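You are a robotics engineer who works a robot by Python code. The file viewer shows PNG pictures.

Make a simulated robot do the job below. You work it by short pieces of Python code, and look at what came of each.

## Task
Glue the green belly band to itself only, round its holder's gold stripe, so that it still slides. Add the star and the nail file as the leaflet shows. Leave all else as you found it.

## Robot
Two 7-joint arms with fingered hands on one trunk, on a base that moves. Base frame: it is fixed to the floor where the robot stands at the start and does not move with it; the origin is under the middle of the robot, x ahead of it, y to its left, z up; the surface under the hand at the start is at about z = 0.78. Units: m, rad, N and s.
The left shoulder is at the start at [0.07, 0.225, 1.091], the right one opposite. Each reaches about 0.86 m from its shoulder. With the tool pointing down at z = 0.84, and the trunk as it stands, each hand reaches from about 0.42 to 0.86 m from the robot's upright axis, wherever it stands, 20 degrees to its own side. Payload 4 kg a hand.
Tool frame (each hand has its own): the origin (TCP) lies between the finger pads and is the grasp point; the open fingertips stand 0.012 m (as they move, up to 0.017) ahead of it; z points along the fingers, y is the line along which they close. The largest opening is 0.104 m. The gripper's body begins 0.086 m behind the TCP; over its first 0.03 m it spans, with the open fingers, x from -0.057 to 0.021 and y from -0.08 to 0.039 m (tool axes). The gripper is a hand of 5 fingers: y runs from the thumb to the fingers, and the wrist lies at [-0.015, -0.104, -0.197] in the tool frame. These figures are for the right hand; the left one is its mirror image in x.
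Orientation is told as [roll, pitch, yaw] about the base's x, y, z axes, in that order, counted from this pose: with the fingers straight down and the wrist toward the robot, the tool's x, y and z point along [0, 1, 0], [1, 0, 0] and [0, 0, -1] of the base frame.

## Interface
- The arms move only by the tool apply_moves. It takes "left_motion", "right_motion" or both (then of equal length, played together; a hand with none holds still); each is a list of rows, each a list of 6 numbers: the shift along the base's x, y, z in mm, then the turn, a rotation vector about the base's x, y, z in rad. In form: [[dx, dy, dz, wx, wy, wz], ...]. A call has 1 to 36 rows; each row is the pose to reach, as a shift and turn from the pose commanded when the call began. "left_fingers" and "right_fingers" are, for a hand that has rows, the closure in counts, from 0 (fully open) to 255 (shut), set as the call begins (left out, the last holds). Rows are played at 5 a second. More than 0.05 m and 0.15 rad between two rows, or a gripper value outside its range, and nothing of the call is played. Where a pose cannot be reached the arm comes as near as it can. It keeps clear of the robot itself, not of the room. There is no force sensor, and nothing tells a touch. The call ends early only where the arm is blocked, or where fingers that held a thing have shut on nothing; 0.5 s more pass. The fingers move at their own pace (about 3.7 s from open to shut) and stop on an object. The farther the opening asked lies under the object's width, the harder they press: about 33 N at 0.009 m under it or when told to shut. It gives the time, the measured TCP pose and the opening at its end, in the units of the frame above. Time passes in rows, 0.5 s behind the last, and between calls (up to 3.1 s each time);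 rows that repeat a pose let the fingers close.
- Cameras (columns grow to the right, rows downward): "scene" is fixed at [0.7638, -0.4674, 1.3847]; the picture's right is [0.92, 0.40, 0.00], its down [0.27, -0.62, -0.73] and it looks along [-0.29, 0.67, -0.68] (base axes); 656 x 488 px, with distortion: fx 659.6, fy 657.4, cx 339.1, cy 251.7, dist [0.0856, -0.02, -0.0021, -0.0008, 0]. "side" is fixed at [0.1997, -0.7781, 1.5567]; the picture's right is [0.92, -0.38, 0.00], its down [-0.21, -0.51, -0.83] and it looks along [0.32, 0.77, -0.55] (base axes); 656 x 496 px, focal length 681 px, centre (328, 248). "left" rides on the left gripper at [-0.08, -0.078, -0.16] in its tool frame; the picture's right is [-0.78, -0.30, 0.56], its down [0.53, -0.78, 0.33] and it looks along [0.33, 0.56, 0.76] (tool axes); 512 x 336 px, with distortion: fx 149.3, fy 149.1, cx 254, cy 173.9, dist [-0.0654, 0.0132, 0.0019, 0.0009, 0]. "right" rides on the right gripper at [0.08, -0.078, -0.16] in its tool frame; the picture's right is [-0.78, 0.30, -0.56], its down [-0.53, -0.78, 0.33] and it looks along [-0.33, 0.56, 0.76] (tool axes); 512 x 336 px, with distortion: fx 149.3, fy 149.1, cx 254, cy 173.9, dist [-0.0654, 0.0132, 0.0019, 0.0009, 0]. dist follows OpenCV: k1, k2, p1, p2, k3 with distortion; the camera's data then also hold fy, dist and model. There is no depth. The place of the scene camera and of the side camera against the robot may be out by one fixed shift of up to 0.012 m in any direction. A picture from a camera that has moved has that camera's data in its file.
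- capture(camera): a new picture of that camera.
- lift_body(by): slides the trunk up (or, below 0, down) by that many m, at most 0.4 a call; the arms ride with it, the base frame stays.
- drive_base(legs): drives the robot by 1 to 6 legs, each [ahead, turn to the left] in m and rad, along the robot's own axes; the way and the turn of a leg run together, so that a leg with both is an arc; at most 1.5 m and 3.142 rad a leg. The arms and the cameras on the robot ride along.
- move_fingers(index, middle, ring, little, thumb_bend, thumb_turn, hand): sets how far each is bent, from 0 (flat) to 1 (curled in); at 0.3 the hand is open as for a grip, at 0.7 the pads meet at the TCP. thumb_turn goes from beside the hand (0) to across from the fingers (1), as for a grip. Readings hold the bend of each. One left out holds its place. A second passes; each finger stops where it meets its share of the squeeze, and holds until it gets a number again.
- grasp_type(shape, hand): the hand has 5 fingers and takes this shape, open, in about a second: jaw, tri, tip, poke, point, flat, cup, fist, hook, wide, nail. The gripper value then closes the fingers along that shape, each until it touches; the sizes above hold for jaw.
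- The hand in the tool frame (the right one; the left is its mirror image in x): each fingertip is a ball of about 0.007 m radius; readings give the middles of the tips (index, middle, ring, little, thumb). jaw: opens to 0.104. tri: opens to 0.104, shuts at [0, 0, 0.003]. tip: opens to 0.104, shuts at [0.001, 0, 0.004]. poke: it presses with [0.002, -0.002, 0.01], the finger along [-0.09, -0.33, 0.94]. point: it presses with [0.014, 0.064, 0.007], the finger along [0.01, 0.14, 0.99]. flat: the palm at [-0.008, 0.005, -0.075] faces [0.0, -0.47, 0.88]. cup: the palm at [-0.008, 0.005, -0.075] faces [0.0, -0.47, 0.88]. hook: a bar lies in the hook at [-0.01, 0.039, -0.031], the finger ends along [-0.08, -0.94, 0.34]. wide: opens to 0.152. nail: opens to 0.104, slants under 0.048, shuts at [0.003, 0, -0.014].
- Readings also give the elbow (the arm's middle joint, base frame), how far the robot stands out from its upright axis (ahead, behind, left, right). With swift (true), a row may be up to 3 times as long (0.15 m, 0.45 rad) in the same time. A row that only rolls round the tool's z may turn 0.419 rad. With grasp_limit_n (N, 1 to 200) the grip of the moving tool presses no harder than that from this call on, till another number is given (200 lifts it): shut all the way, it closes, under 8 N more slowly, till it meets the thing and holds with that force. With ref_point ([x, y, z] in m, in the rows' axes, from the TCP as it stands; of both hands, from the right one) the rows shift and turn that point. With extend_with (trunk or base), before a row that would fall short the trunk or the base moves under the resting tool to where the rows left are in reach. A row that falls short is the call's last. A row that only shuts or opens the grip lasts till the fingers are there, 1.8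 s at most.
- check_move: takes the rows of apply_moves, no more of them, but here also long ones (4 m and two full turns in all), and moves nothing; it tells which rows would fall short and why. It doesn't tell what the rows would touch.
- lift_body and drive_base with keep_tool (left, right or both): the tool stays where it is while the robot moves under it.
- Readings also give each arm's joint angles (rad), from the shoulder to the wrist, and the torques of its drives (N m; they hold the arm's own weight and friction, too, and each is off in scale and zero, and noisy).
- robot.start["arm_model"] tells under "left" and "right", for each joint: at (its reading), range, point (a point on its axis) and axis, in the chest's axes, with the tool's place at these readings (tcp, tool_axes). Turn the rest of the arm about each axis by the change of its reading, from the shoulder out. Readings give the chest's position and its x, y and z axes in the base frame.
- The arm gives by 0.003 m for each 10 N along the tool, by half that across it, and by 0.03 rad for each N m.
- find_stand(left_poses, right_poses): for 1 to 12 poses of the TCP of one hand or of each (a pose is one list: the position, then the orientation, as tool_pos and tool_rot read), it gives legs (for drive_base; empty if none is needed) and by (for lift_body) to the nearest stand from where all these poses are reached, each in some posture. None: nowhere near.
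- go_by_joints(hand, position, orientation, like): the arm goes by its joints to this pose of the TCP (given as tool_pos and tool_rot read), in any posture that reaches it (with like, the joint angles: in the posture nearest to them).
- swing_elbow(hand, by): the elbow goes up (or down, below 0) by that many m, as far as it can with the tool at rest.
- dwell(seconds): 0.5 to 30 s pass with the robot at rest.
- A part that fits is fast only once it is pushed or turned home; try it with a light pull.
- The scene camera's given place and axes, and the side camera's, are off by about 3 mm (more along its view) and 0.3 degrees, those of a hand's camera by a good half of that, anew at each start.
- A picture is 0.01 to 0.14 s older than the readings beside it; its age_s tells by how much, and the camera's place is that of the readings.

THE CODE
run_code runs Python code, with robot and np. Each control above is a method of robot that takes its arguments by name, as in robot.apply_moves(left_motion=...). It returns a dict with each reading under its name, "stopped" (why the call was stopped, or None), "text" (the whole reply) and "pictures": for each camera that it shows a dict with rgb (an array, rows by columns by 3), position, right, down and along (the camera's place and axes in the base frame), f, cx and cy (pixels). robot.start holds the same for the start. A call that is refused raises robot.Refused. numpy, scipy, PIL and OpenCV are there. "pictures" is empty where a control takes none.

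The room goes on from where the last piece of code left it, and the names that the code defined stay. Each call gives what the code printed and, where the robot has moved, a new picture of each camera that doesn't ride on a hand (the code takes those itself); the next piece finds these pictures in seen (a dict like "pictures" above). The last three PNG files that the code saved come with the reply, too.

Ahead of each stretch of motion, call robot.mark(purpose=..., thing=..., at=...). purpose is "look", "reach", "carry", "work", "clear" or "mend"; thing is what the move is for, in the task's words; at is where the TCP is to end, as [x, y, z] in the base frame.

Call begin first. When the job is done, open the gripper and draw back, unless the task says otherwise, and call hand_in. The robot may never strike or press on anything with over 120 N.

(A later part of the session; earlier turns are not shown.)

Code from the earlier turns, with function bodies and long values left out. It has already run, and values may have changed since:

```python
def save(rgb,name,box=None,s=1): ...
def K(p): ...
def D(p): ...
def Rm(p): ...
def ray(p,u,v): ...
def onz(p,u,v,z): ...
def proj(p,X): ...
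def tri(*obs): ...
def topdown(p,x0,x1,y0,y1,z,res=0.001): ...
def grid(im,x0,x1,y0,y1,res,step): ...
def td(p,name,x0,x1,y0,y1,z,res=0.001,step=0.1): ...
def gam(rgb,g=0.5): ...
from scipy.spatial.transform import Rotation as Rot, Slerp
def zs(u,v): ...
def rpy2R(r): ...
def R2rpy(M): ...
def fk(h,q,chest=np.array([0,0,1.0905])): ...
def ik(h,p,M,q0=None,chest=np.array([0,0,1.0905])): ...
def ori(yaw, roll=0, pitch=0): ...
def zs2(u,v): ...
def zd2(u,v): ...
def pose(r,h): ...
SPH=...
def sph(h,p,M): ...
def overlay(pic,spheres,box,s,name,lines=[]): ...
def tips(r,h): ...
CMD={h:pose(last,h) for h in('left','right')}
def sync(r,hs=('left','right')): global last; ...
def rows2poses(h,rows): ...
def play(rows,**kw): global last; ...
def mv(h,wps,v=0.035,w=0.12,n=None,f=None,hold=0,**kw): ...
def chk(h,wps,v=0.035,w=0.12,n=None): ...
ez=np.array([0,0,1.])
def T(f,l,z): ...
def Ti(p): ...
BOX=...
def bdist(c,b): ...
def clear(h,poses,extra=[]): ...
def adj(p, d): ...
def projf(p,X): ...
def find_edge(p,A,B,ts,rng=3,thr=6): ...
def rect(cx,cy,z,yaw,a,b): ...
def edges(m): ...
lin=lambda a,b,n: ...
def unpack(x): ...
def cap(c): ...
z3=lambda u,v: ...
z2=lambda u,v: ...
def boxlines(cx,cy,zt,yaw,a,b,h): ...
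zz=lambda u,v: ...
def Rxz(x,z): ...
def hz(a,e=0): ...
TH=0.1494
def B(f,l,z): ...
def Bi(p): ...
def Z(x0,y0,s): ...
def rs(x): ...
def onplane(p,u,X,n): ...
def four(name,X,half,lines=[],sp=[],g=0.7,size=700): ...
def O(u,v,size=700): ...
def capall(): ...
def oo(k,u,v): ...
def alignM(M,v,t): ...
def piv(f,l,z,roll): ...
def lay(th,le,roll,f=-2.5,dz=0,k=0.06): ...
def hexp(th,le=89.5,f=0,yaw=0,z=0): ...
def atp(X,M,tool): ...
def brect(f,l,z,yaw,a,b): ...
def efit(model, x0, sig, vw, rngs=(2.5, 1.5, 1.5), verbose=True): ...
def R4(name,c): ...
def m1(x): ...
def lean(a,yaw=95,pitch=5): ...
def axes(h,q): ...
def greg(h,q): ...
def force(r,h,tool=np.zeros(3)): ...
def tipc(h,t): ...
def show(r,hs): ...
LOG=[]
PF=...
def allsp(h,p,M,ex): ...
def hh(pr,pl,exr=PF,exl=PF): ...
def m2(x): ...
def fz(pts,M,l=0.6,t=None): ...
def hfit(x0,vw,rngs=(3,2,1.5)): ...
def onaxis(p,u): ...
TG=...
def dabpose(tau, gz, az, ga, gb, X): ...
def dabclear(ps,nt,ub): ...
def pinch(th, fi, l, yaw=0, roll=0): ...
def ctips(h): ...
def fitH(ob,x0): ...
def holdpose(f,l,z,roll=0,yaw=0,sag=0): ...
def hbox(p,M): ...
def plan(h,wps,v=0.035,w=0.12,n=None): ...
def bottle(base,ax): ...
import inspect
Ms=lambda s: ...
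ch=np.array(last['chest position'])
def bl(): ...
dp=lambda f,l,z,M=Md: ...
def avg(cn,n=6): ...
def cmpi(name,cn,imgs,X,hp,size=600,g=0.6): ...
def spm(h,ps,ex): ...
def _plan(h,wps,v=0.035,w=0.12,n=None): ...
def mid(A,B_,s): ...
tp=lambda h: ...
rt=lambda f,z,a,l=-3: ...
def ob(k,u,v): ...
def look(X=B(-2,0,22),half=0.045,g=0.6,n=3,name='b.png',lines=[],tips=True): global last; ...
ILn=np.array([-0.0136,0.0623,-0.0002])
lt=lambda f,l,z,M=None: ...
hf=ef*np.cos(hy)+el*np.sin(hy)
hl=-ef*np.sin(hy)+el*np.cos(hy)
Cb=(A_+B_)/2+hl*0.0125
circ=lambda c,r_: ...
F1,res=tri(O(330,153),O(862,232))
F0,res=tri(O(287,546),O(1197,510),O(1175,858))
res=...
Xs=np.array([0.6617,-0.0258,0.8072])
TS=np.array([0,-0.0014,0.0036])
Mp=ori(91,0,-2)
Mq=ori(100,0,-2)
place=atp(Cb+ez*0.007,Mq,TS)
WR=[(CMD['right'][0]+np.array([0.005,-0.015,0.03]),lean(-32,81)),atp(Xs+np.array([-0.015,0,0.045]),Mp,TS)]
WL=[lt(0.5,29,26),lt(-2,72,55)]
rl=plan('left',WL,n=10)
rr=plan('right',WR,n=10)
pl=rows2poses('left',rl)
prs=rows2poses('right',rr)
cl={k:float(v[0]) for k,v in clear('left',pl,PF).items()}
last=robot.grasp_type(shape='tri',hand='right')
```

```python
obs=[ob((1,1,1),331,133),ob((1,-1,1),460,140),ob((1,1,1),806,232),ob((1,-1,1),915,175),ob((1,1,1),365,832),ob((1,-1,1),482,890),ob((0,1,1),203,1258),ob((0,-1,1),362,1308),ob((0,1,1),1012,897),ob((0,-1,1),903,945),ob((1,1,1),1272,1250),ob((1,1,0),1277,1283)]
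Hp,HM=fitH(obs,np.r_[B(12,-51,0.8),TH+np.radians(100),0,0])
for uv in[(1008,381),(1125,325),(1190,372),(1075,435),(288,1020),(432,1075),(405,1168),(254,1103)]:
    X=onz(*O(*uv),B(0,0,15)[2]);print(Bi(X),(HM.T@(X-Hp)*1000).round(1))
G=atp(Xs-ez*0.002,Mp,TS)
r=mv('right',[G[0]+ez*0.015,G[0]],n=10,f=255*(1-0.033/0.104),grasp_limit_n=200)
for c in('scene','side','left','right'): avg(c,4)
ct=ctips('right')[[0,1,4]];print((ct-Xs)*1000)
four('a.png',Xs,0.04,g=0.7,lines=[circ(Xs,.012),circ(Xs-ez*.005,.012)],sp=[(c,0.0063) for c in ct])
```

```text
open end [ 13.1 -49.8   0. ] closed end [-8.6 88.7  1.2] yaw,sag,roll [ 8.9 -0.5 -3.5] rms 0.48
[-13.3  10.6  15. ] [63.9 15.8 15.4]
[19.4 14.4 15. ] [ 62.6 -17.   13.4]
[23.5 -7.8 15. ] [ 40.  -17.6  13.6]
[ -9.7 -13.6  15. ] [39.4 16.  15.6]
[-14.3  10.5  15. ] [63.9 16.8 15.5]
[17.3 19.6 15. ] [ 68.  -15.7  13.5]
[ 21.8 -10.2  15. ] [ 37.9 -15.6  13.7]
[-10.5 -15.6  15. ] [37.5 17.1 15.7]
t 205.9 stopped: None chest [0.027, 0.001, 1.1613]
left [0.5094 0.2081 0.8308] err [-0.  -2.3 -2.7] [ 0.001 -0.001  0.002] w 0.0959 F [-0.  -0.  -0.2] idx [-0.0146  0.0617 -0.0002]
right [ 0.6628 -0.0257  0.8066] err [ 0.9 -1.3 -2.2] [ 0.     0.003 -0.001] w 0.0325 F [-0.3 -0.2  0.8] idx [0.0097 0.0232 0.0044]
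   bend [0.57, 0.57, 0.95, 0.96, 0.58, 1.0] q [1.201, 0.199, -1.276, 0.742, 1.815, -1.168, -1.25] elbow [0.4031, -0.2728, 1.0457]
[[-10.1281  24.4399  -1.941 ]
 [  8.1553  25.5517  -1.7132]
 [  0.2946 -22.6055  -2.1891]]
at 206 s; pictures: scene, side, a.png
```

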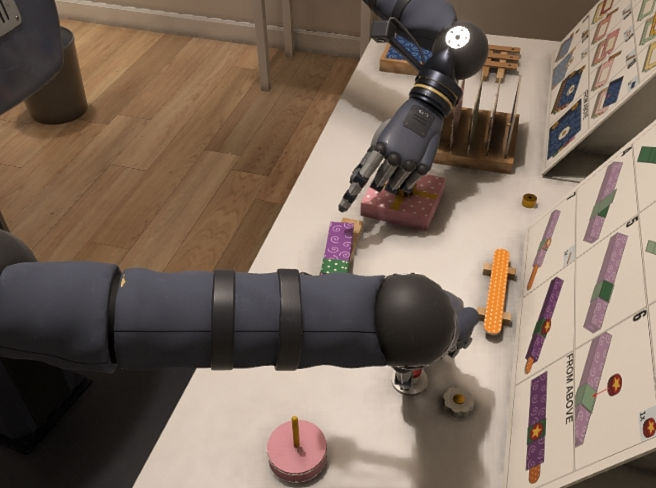

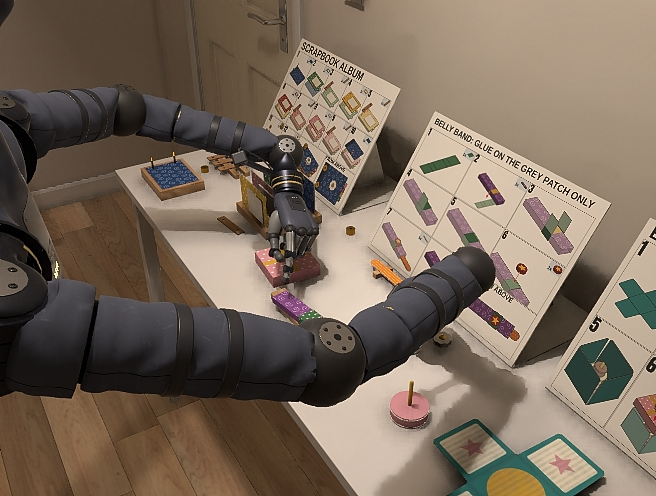

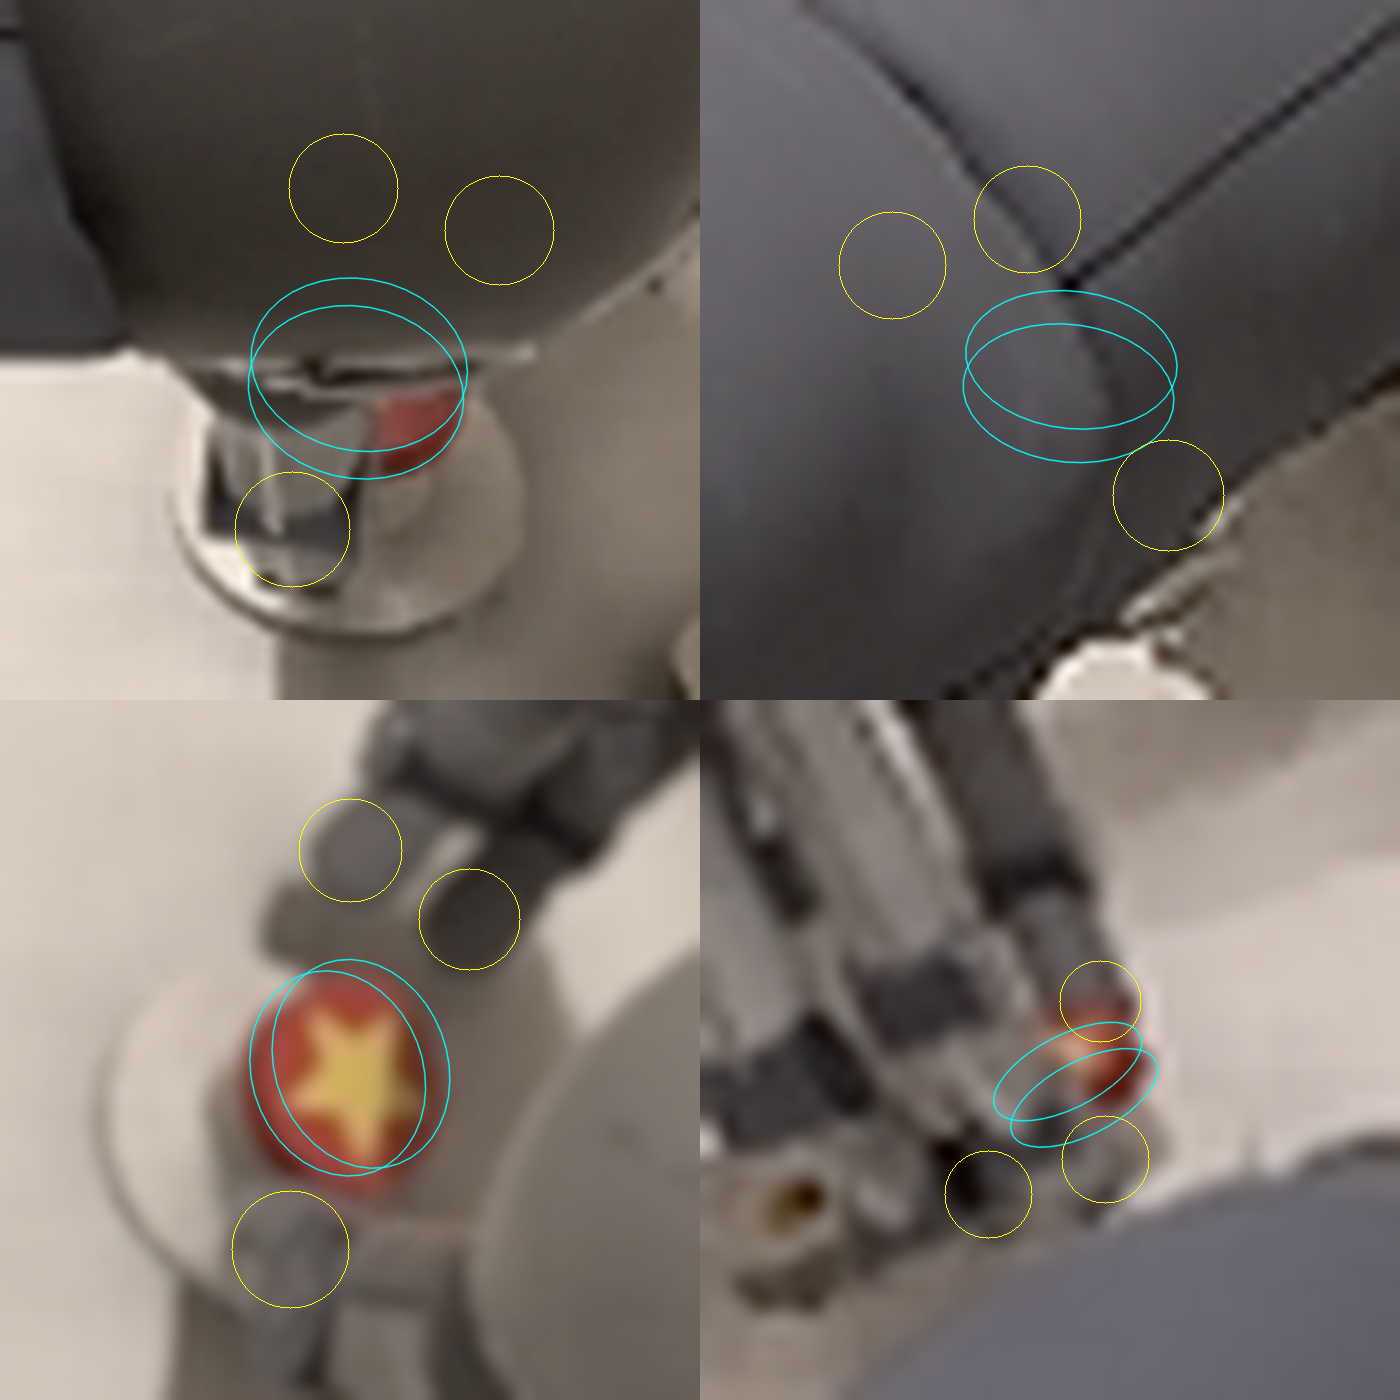

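```python
r=mv('right',[CMD['right'][0]+np.array([0,-0.0015,-0.001])],n=1,hold=1,f=255,grasp_limit_n=5)
for c in('scene','side','left','right'): avg(c,4)
ct=ctips('right')[[0,1,4]];print((ct-Xs)*1000,last['right_fingertips'])
four('a.png',Xs,0.04,g=0.7,lines=[circ(Xs,.012),circ(Xs-ez*.005,.012)],sp=[(c,0.0063) for c in ct])
```

```text
t 206.8 stopped: None chest [0.0269, 0.0012, 1.1613]
left [0.5094 0.2082 0.8308] err [-0.  -2.2 -2.7] [ 0.001 -0.001  0.002] w 0.0959 F [-0.1 -0.1 -0.2] idx [-0.0146  0.0617 -0.0002]
right [ 0.6627 -0.0273  0.8058] err [ 0.8 -1.4 -2. ] [ 0.     0.003 -0.001] w 0.0189 F [0.  0.5 0.6] idx [0.0092 0.0142 0.0038]
   bend [0.64, 0.65, 0.95, 0.96, 0.6, 1.0] q [1.197, 0.202, -1.274, 0.742, 1.815, -1.168, -1.253] elbow [0.4052, -0.2735, 1.0446]
[[ -9.4708  13.9345  -2.6554]
 [  8.6158  14.8569  -2.8344]
 [ -0.1599 -20.9869  -3.8804]] [[0.0092, 0.0142, 0.0038], [-0.0089, 0.0148, 0.004], [-0.0251, -0.0063, -0.0548], [-0.036, -0.0081, -0.0621], [0.0005, -0.0209, 0.0038]]
at 207 s; pictures: scene, side, a.png
```

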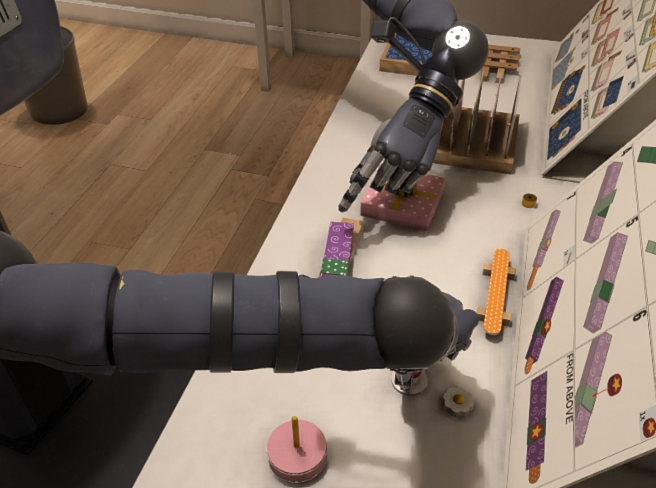

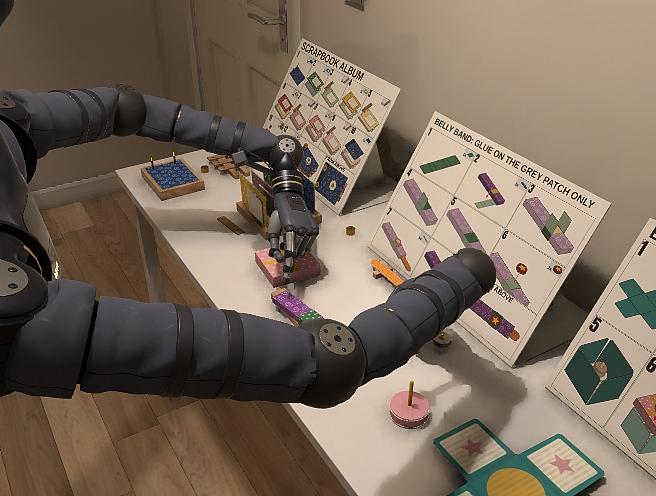

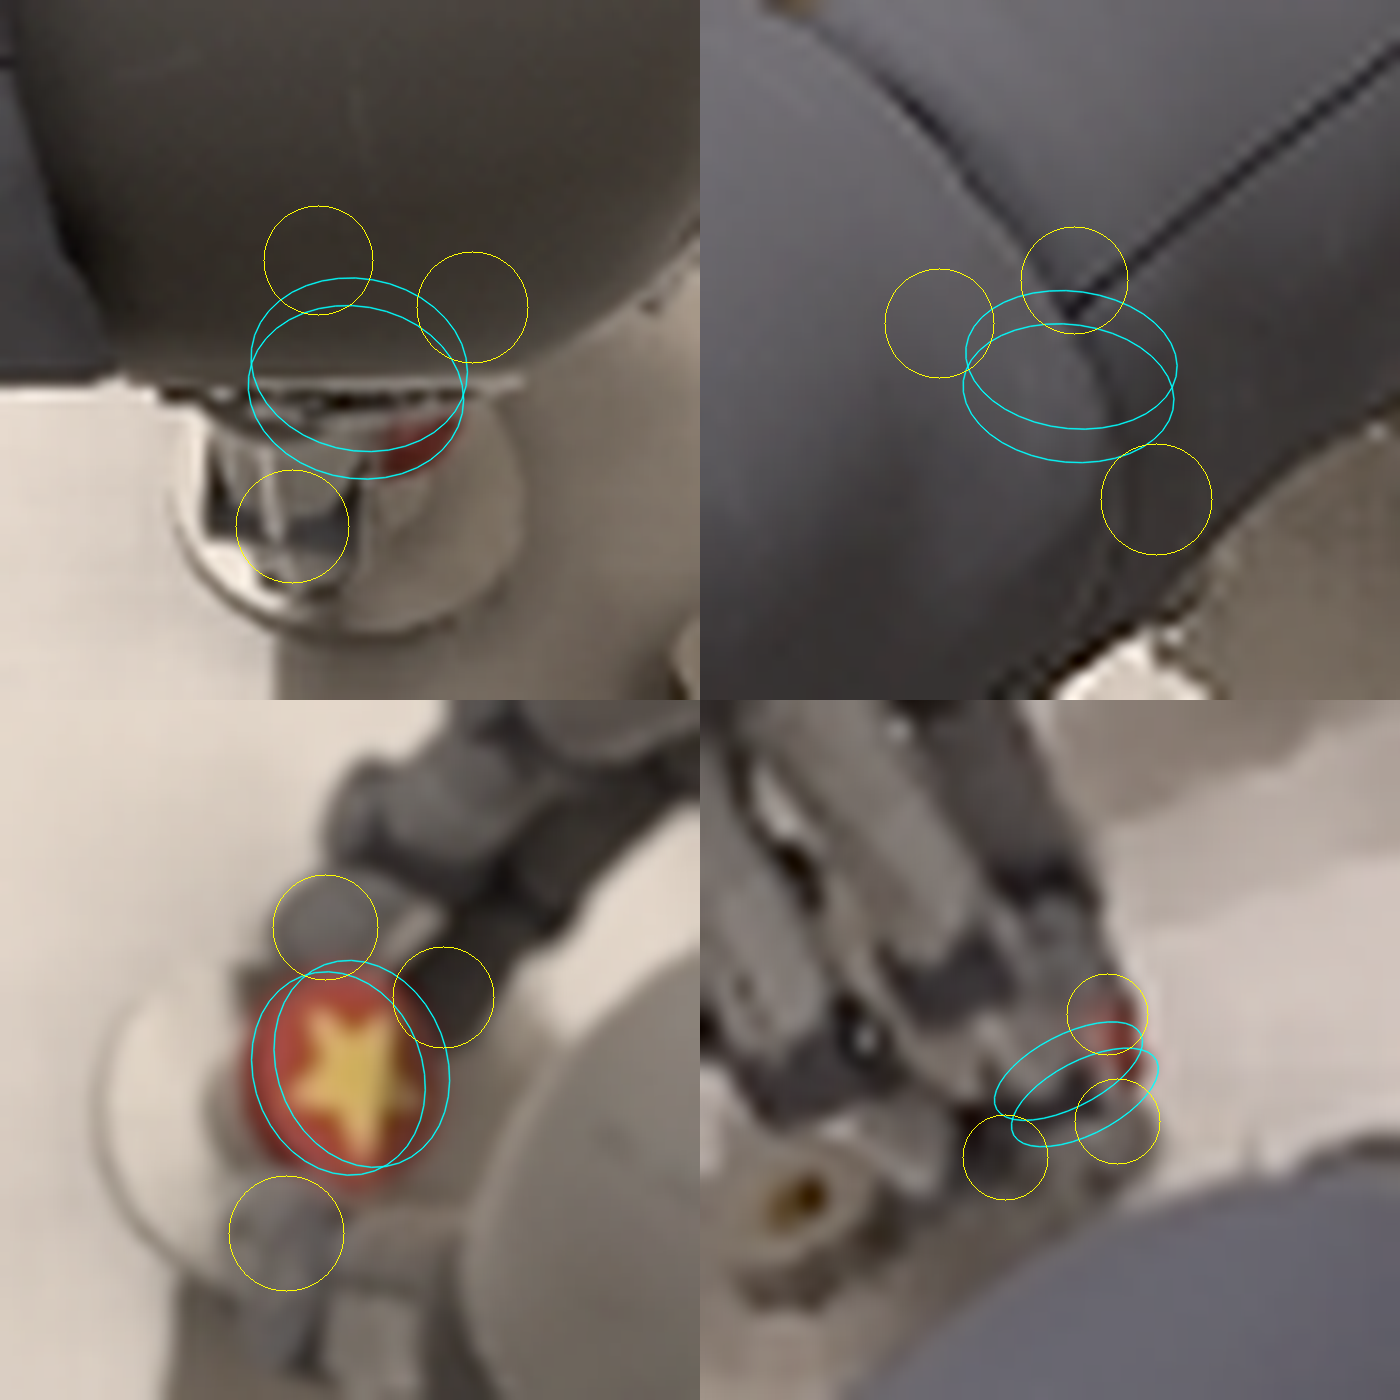

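```python
robot.mark(purpose='carry',thing='star',at=place[0].tolist())
r=mv('right',[CMD['right'][0]+ez*0.022],n=4)
for c in('scene','side','left','right'): avg(c,4)
ct=ctips('right')[[0,1,4]];print((ct-Xs)*1000,last['right_fingertips'])
four('a.png',Xs+ez*0.01,0.04,g=0.7,lines=[circ(Xs+ez*.022,.012),circ(Xs+ez*.017,.012)],sp=[(c,0.0063) for c in ct])
```

```text
t 208.0 stopped: None chest [0.0269, 0.0009, 1.1613]
left [0.5094 0.208  0.8309] err [-0.  -2.4 -2.6] [ 0.001 -0.001  0.002] w 0.0959 F [-0.1 -0.  -0.1] idx [-0.0146  0.0617 -0.0002]
right [ 0.6623 -0.0271  0.8278] err [ 0.5 -1.2 -2. ] [ 0.     0.003 -0.001] w 0.0177 F [ 0.3  0.8 -0.4] idx [0.0077 0.0129 0.0038]
   bend [0.65, 0.66, 0.99, 1.0, 0.6, 1.0] q [1.222, 0.229, -1.267, 0.805, 1.806, -1.187, -1.201] elbow [0.4076, -0.2797, 1.0534]
[[ -7.9484  12.6617  19.2992]
 [  7.7462  13.1076  20.1057]
 [  0.1284 -20.3136  19.0435]] [[0.0077, 0.0129, 0.0038], [-0.008, 0.0131, 0.003], [-0.0257, -0.0059, -0.0606], [-0.038, -0.007, -0.0666], [0.0002, -0.0202, 0.0029]]
at 208 s; pictures: scene, side, a.png
```

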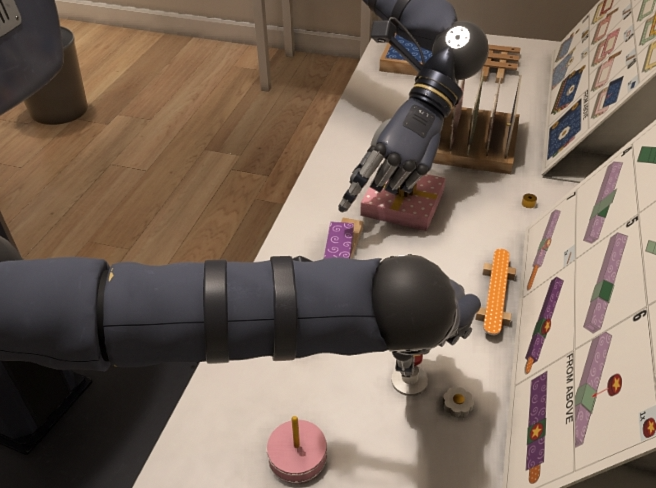

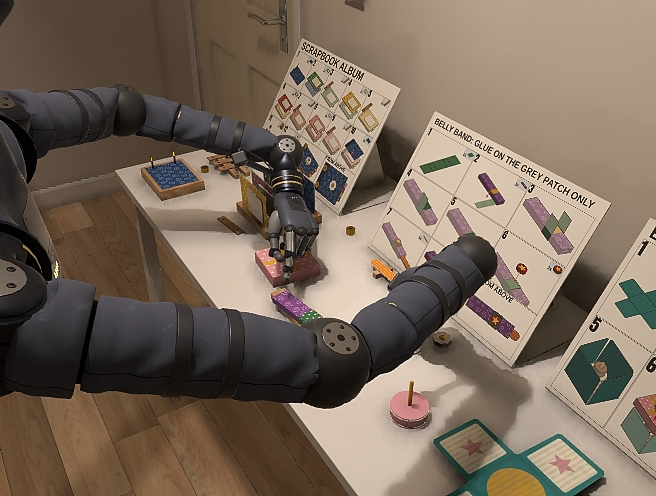

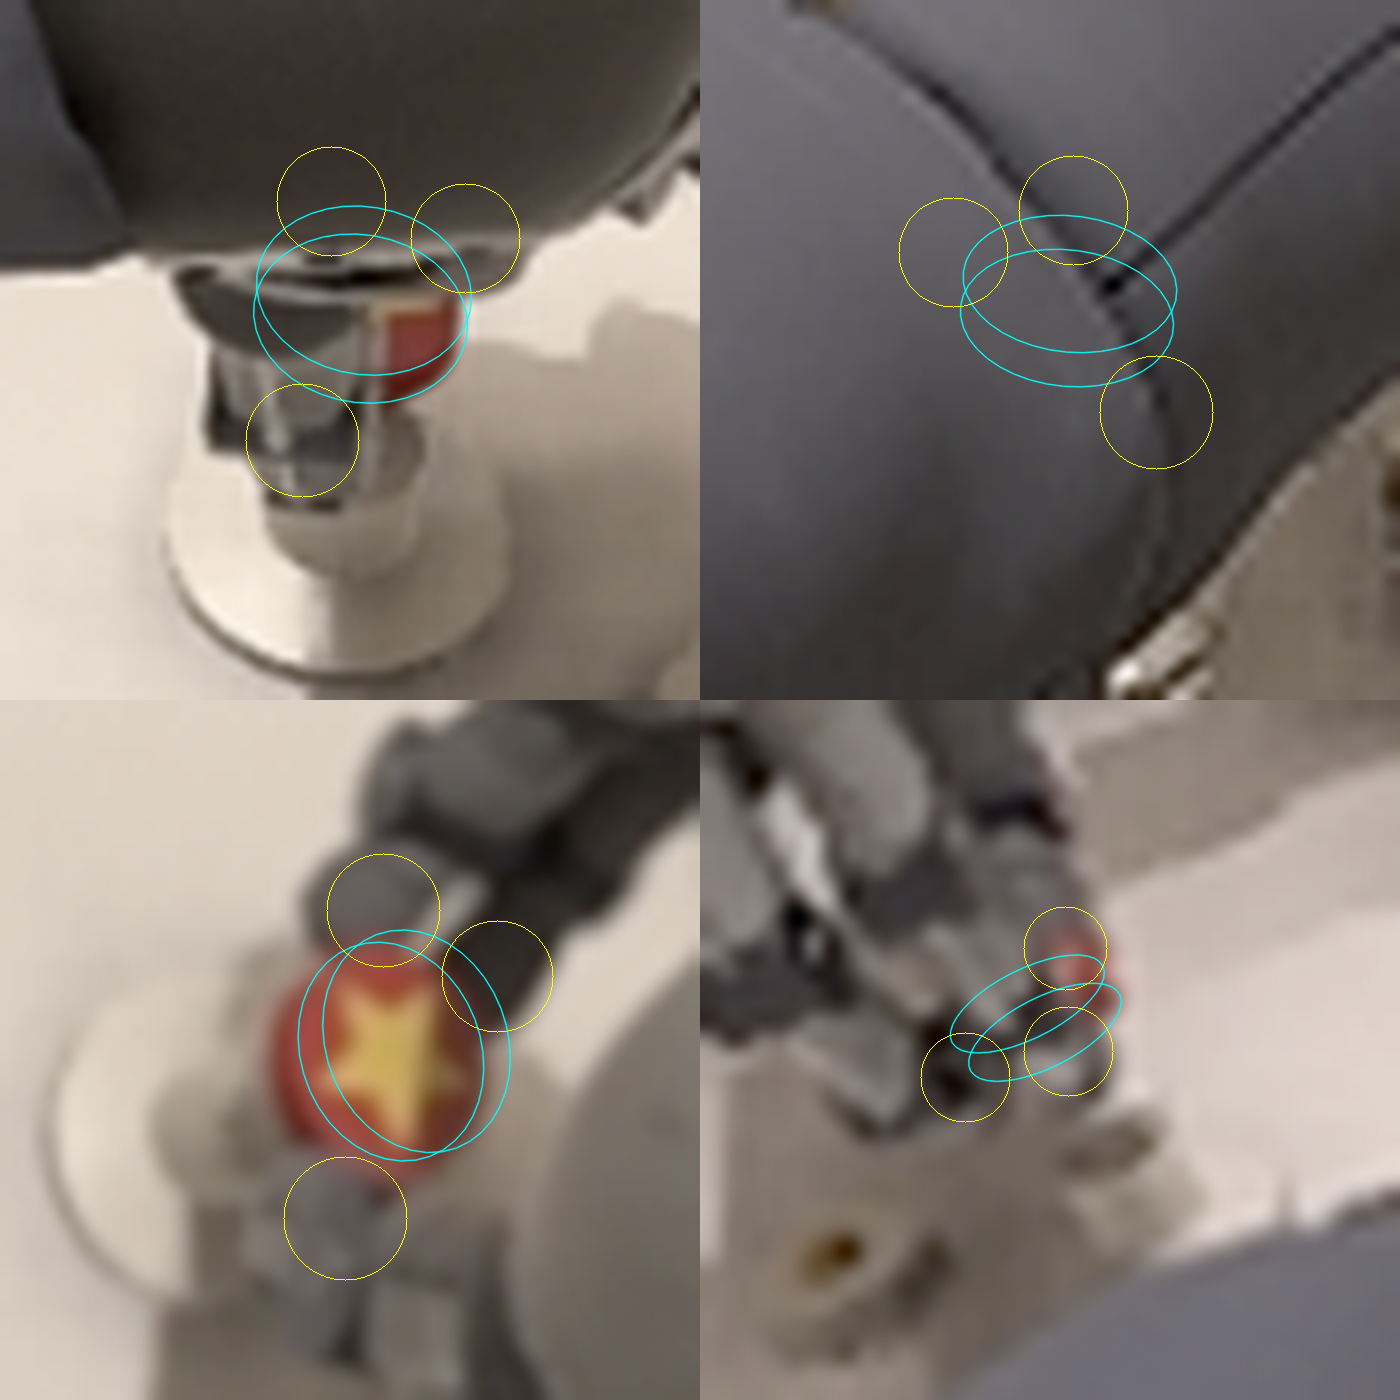

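```python
p,M=CMD['right'];ST=M.T@(Xs+np.array([-0.0012,-0.0012,0.0215])-p);print(ST)
Cb=B(5.0,0.6,15)
Wp=atp(Cb+ez*0.0115,Mq,ST)
W=[((p+Wp[0])/2+ez*0.018,mid(M,Mq,0.5)),(Wp[0]+ez*0.01+(p-Wp[0])*0.04,Mq),Wp]
rows=plan('right',W,n=10);print(min(hh(a,CMD['left'],TG,PF) for a in rows2poses('right',rows)))
r=play({'right':rows})
def lookstar(g=0.7):
    for c in('scene','side','left','right'): avg(c,4)
    ct=ctips('right')[[0,1,4]];S=CMD['right'][0]+CMD['right'][1]@ST;print([Bi(c) for c in ct])
    four('a.png',Cb+ez*0.005,0.04,g=g,lines=[circ(S,.012),list(brect(5,0.6,15,9,34,25))+[brect(5,0.6,15,9,34,25)[0]]],sp=[(c,0.0063) for c in ct])
    four('b.png',Cb+ez*0.005,0.04,g=g)
lookstar()
```

```text
[ 0.0012 -0.001   0.0011]
(0.016, 15, 9)
t 210.4 stopped: None chest [0.027, 0.0009, 1.1618]
left [0.5095 0.208  0.8308] err [ 0.1 -2.4 -2.7] [ 0.001 -0.001  0.002] w 0.0959 F [-0.2 -0.4 -0.4] idx [-0.0146  0.0617 -0.0002]
right [0.5253 0.0798 0.823 ] err [-0.5 -0.7 -0.4] [0.002 0.005 0.001] w 0.0177 F [-0.2 -0.4  1. ] idx [0.0077 0.0129 0.0038]
   bend [0.65, 0.66, 0.99, 1.0, 0.61, 1.0] q [1.168, 0.26, -1.421, 1.353, 1.669, -1.018, -0.824] elbow [0.3942, -0.2916, 1.0377]
[array([-1.9, 14.4, 24.3]), array([13.8, 15. , 25.1]), array([  6.5, -18.5,  24. ])]
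at 210 s; pictures: scene, side, a.png, b.png
```

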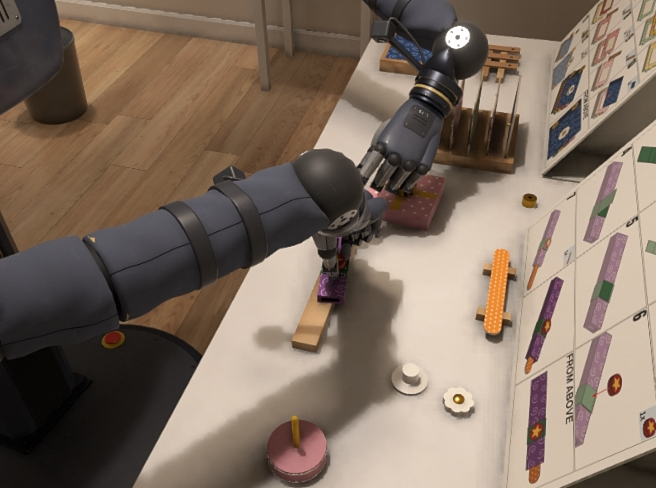

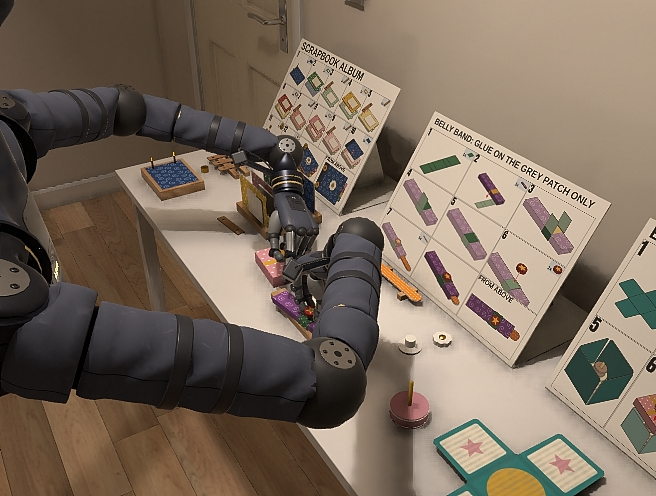

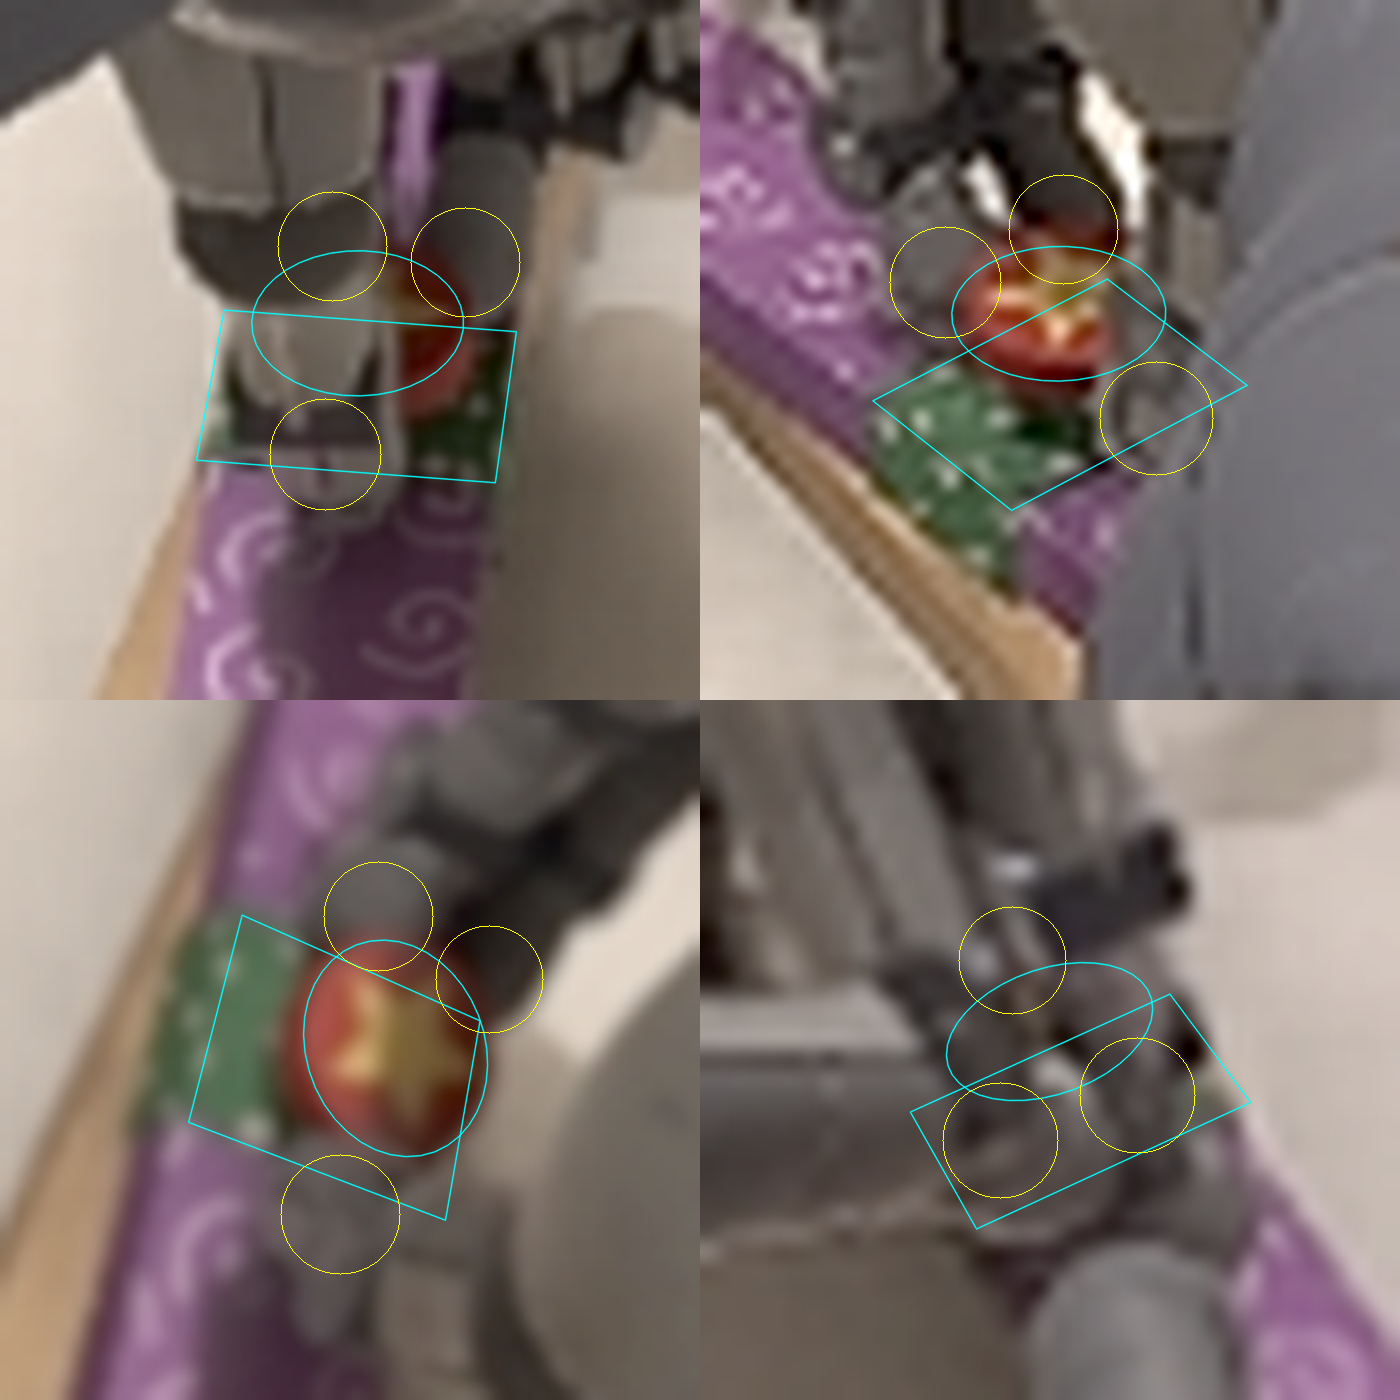

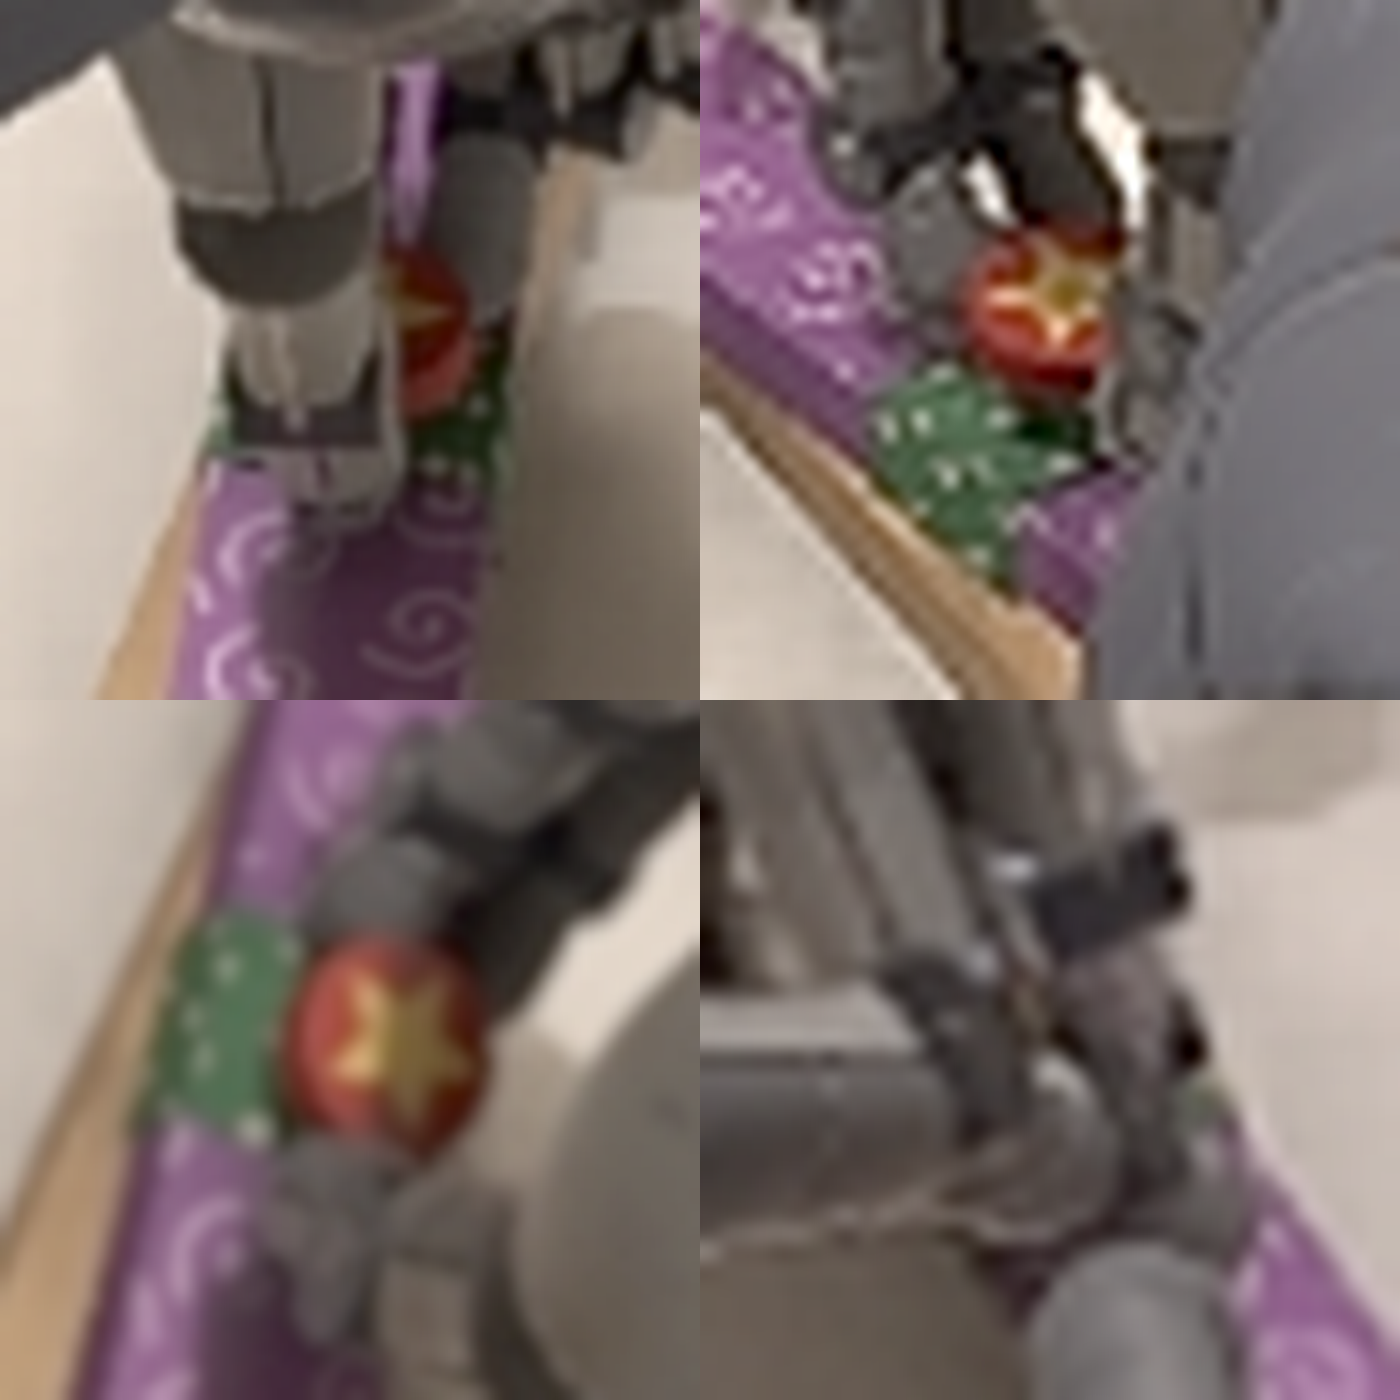

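```python
X,res=tri(O(1062,298),O(395,1047));print(Bi(X),res)
pts={0:[(458,1075),(1130,285),(452,316)],1:[(432,985),(1040,248)],2:[(355,978),(990,305)],3:[(335,1077),(1055,347)],4:[(412,1122)]}
def rs(x,pp):
    M=Rot.from_euler('ZYX',x[3:6]).as_matrix();o=[]
    for k,v in pp.items():
        for uv in v:
            p,u,w=O(*uv);o.append(projf(p,x[:3]+M@np.array([np.cos(k*1.2566),np.sin(k*1.2566),0])*0.0095)[0]-[u,w])
    return np.concatenate(o)
# overlay the expected star to label the points
S=X;M=Rot.from_euler('z',TH+np.radians(9)).as_matrix()
stl=lambda S,M:[S+M@np.array([np.cos(k*0.6283),np.sin(k*0.6283),0])*(0.0098 if k%2==0 else 0.0042) for k in range(11)]
four('a.png',S,0.022,g=0.6,lines=[stl(S,M),circ(S,.012),circ(S-ez*.005,.012)])
```

```text
[ 3.4 -1.9 30.6] [0.0006296877771271637, 0.0006296877771273026]
at 210 s; pictures: a.png
```

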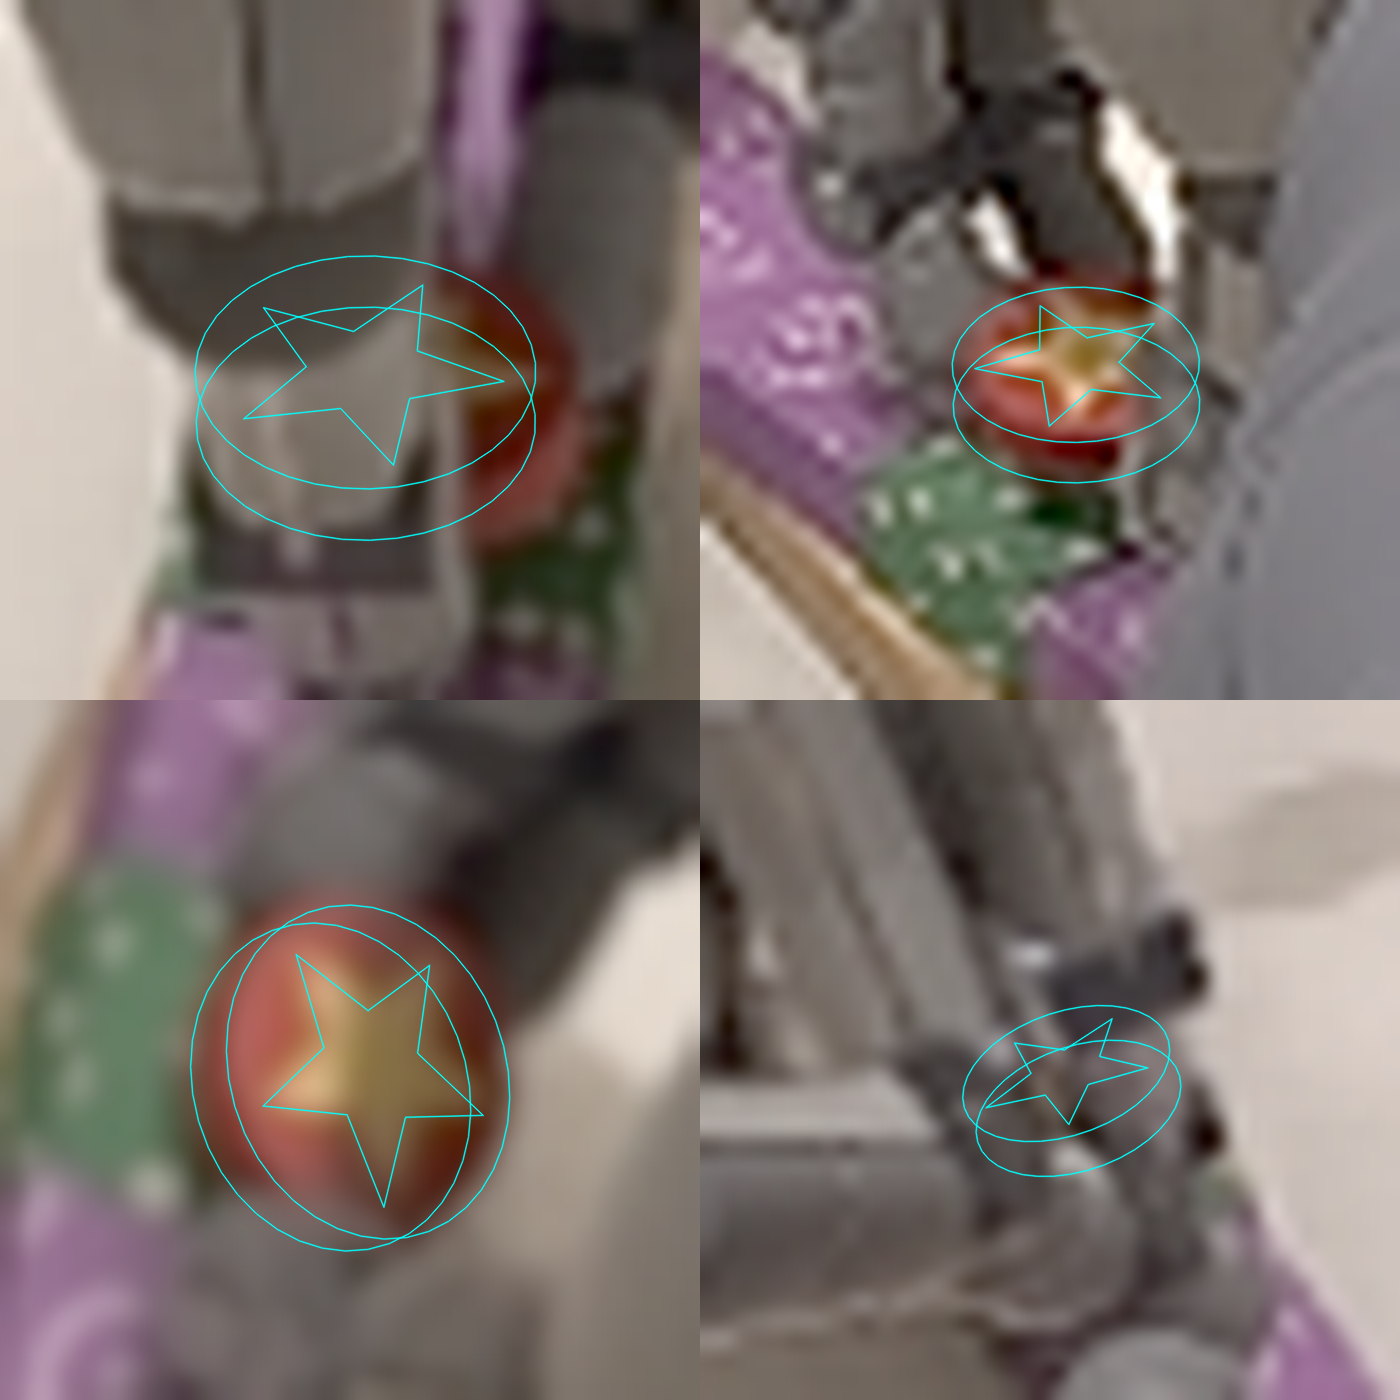

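```python
r=mv('right',[CMD['right'][0]-ez*0.0055-hf*0.0008-hl*0.0003],n=4)
lookstar()
```

```text
t 211.6 stopped: None chest [0.0264, 0.0009, 1.1618]
left [0.509  0.2081 0.831 ] err [-0.4 -2.2 -2.5] [ 0.001 -0.001  0.002] w 0.0959 F [0.2 0.4 0.1] idx [-0.0146  0.0617 -0.0002]
right [0.525  0.0788 0.8196] err [-0.2 -1.2  1.7] [-0.003 -0.002 -0.   ] w 0.0163 F [0.7 0.5 5.5] idx [0.0093 0.0128 0.003 ]
   bend [0.65, 0.66, 1.0, 1.0, 0.61, 1.0] q [1.164, 0.26, -1.424, 1.356, 1.658, -1.012, -0.82] elbow [0.3987, -0.2946, 1.036]
[array([-4.2, 13.8, 19.6]), array([14.5, 14.9, 19.5]), array([  5.7, -18.9,  18.5])]
at 212 s; pictures: scene, side, a.png, b.png
```

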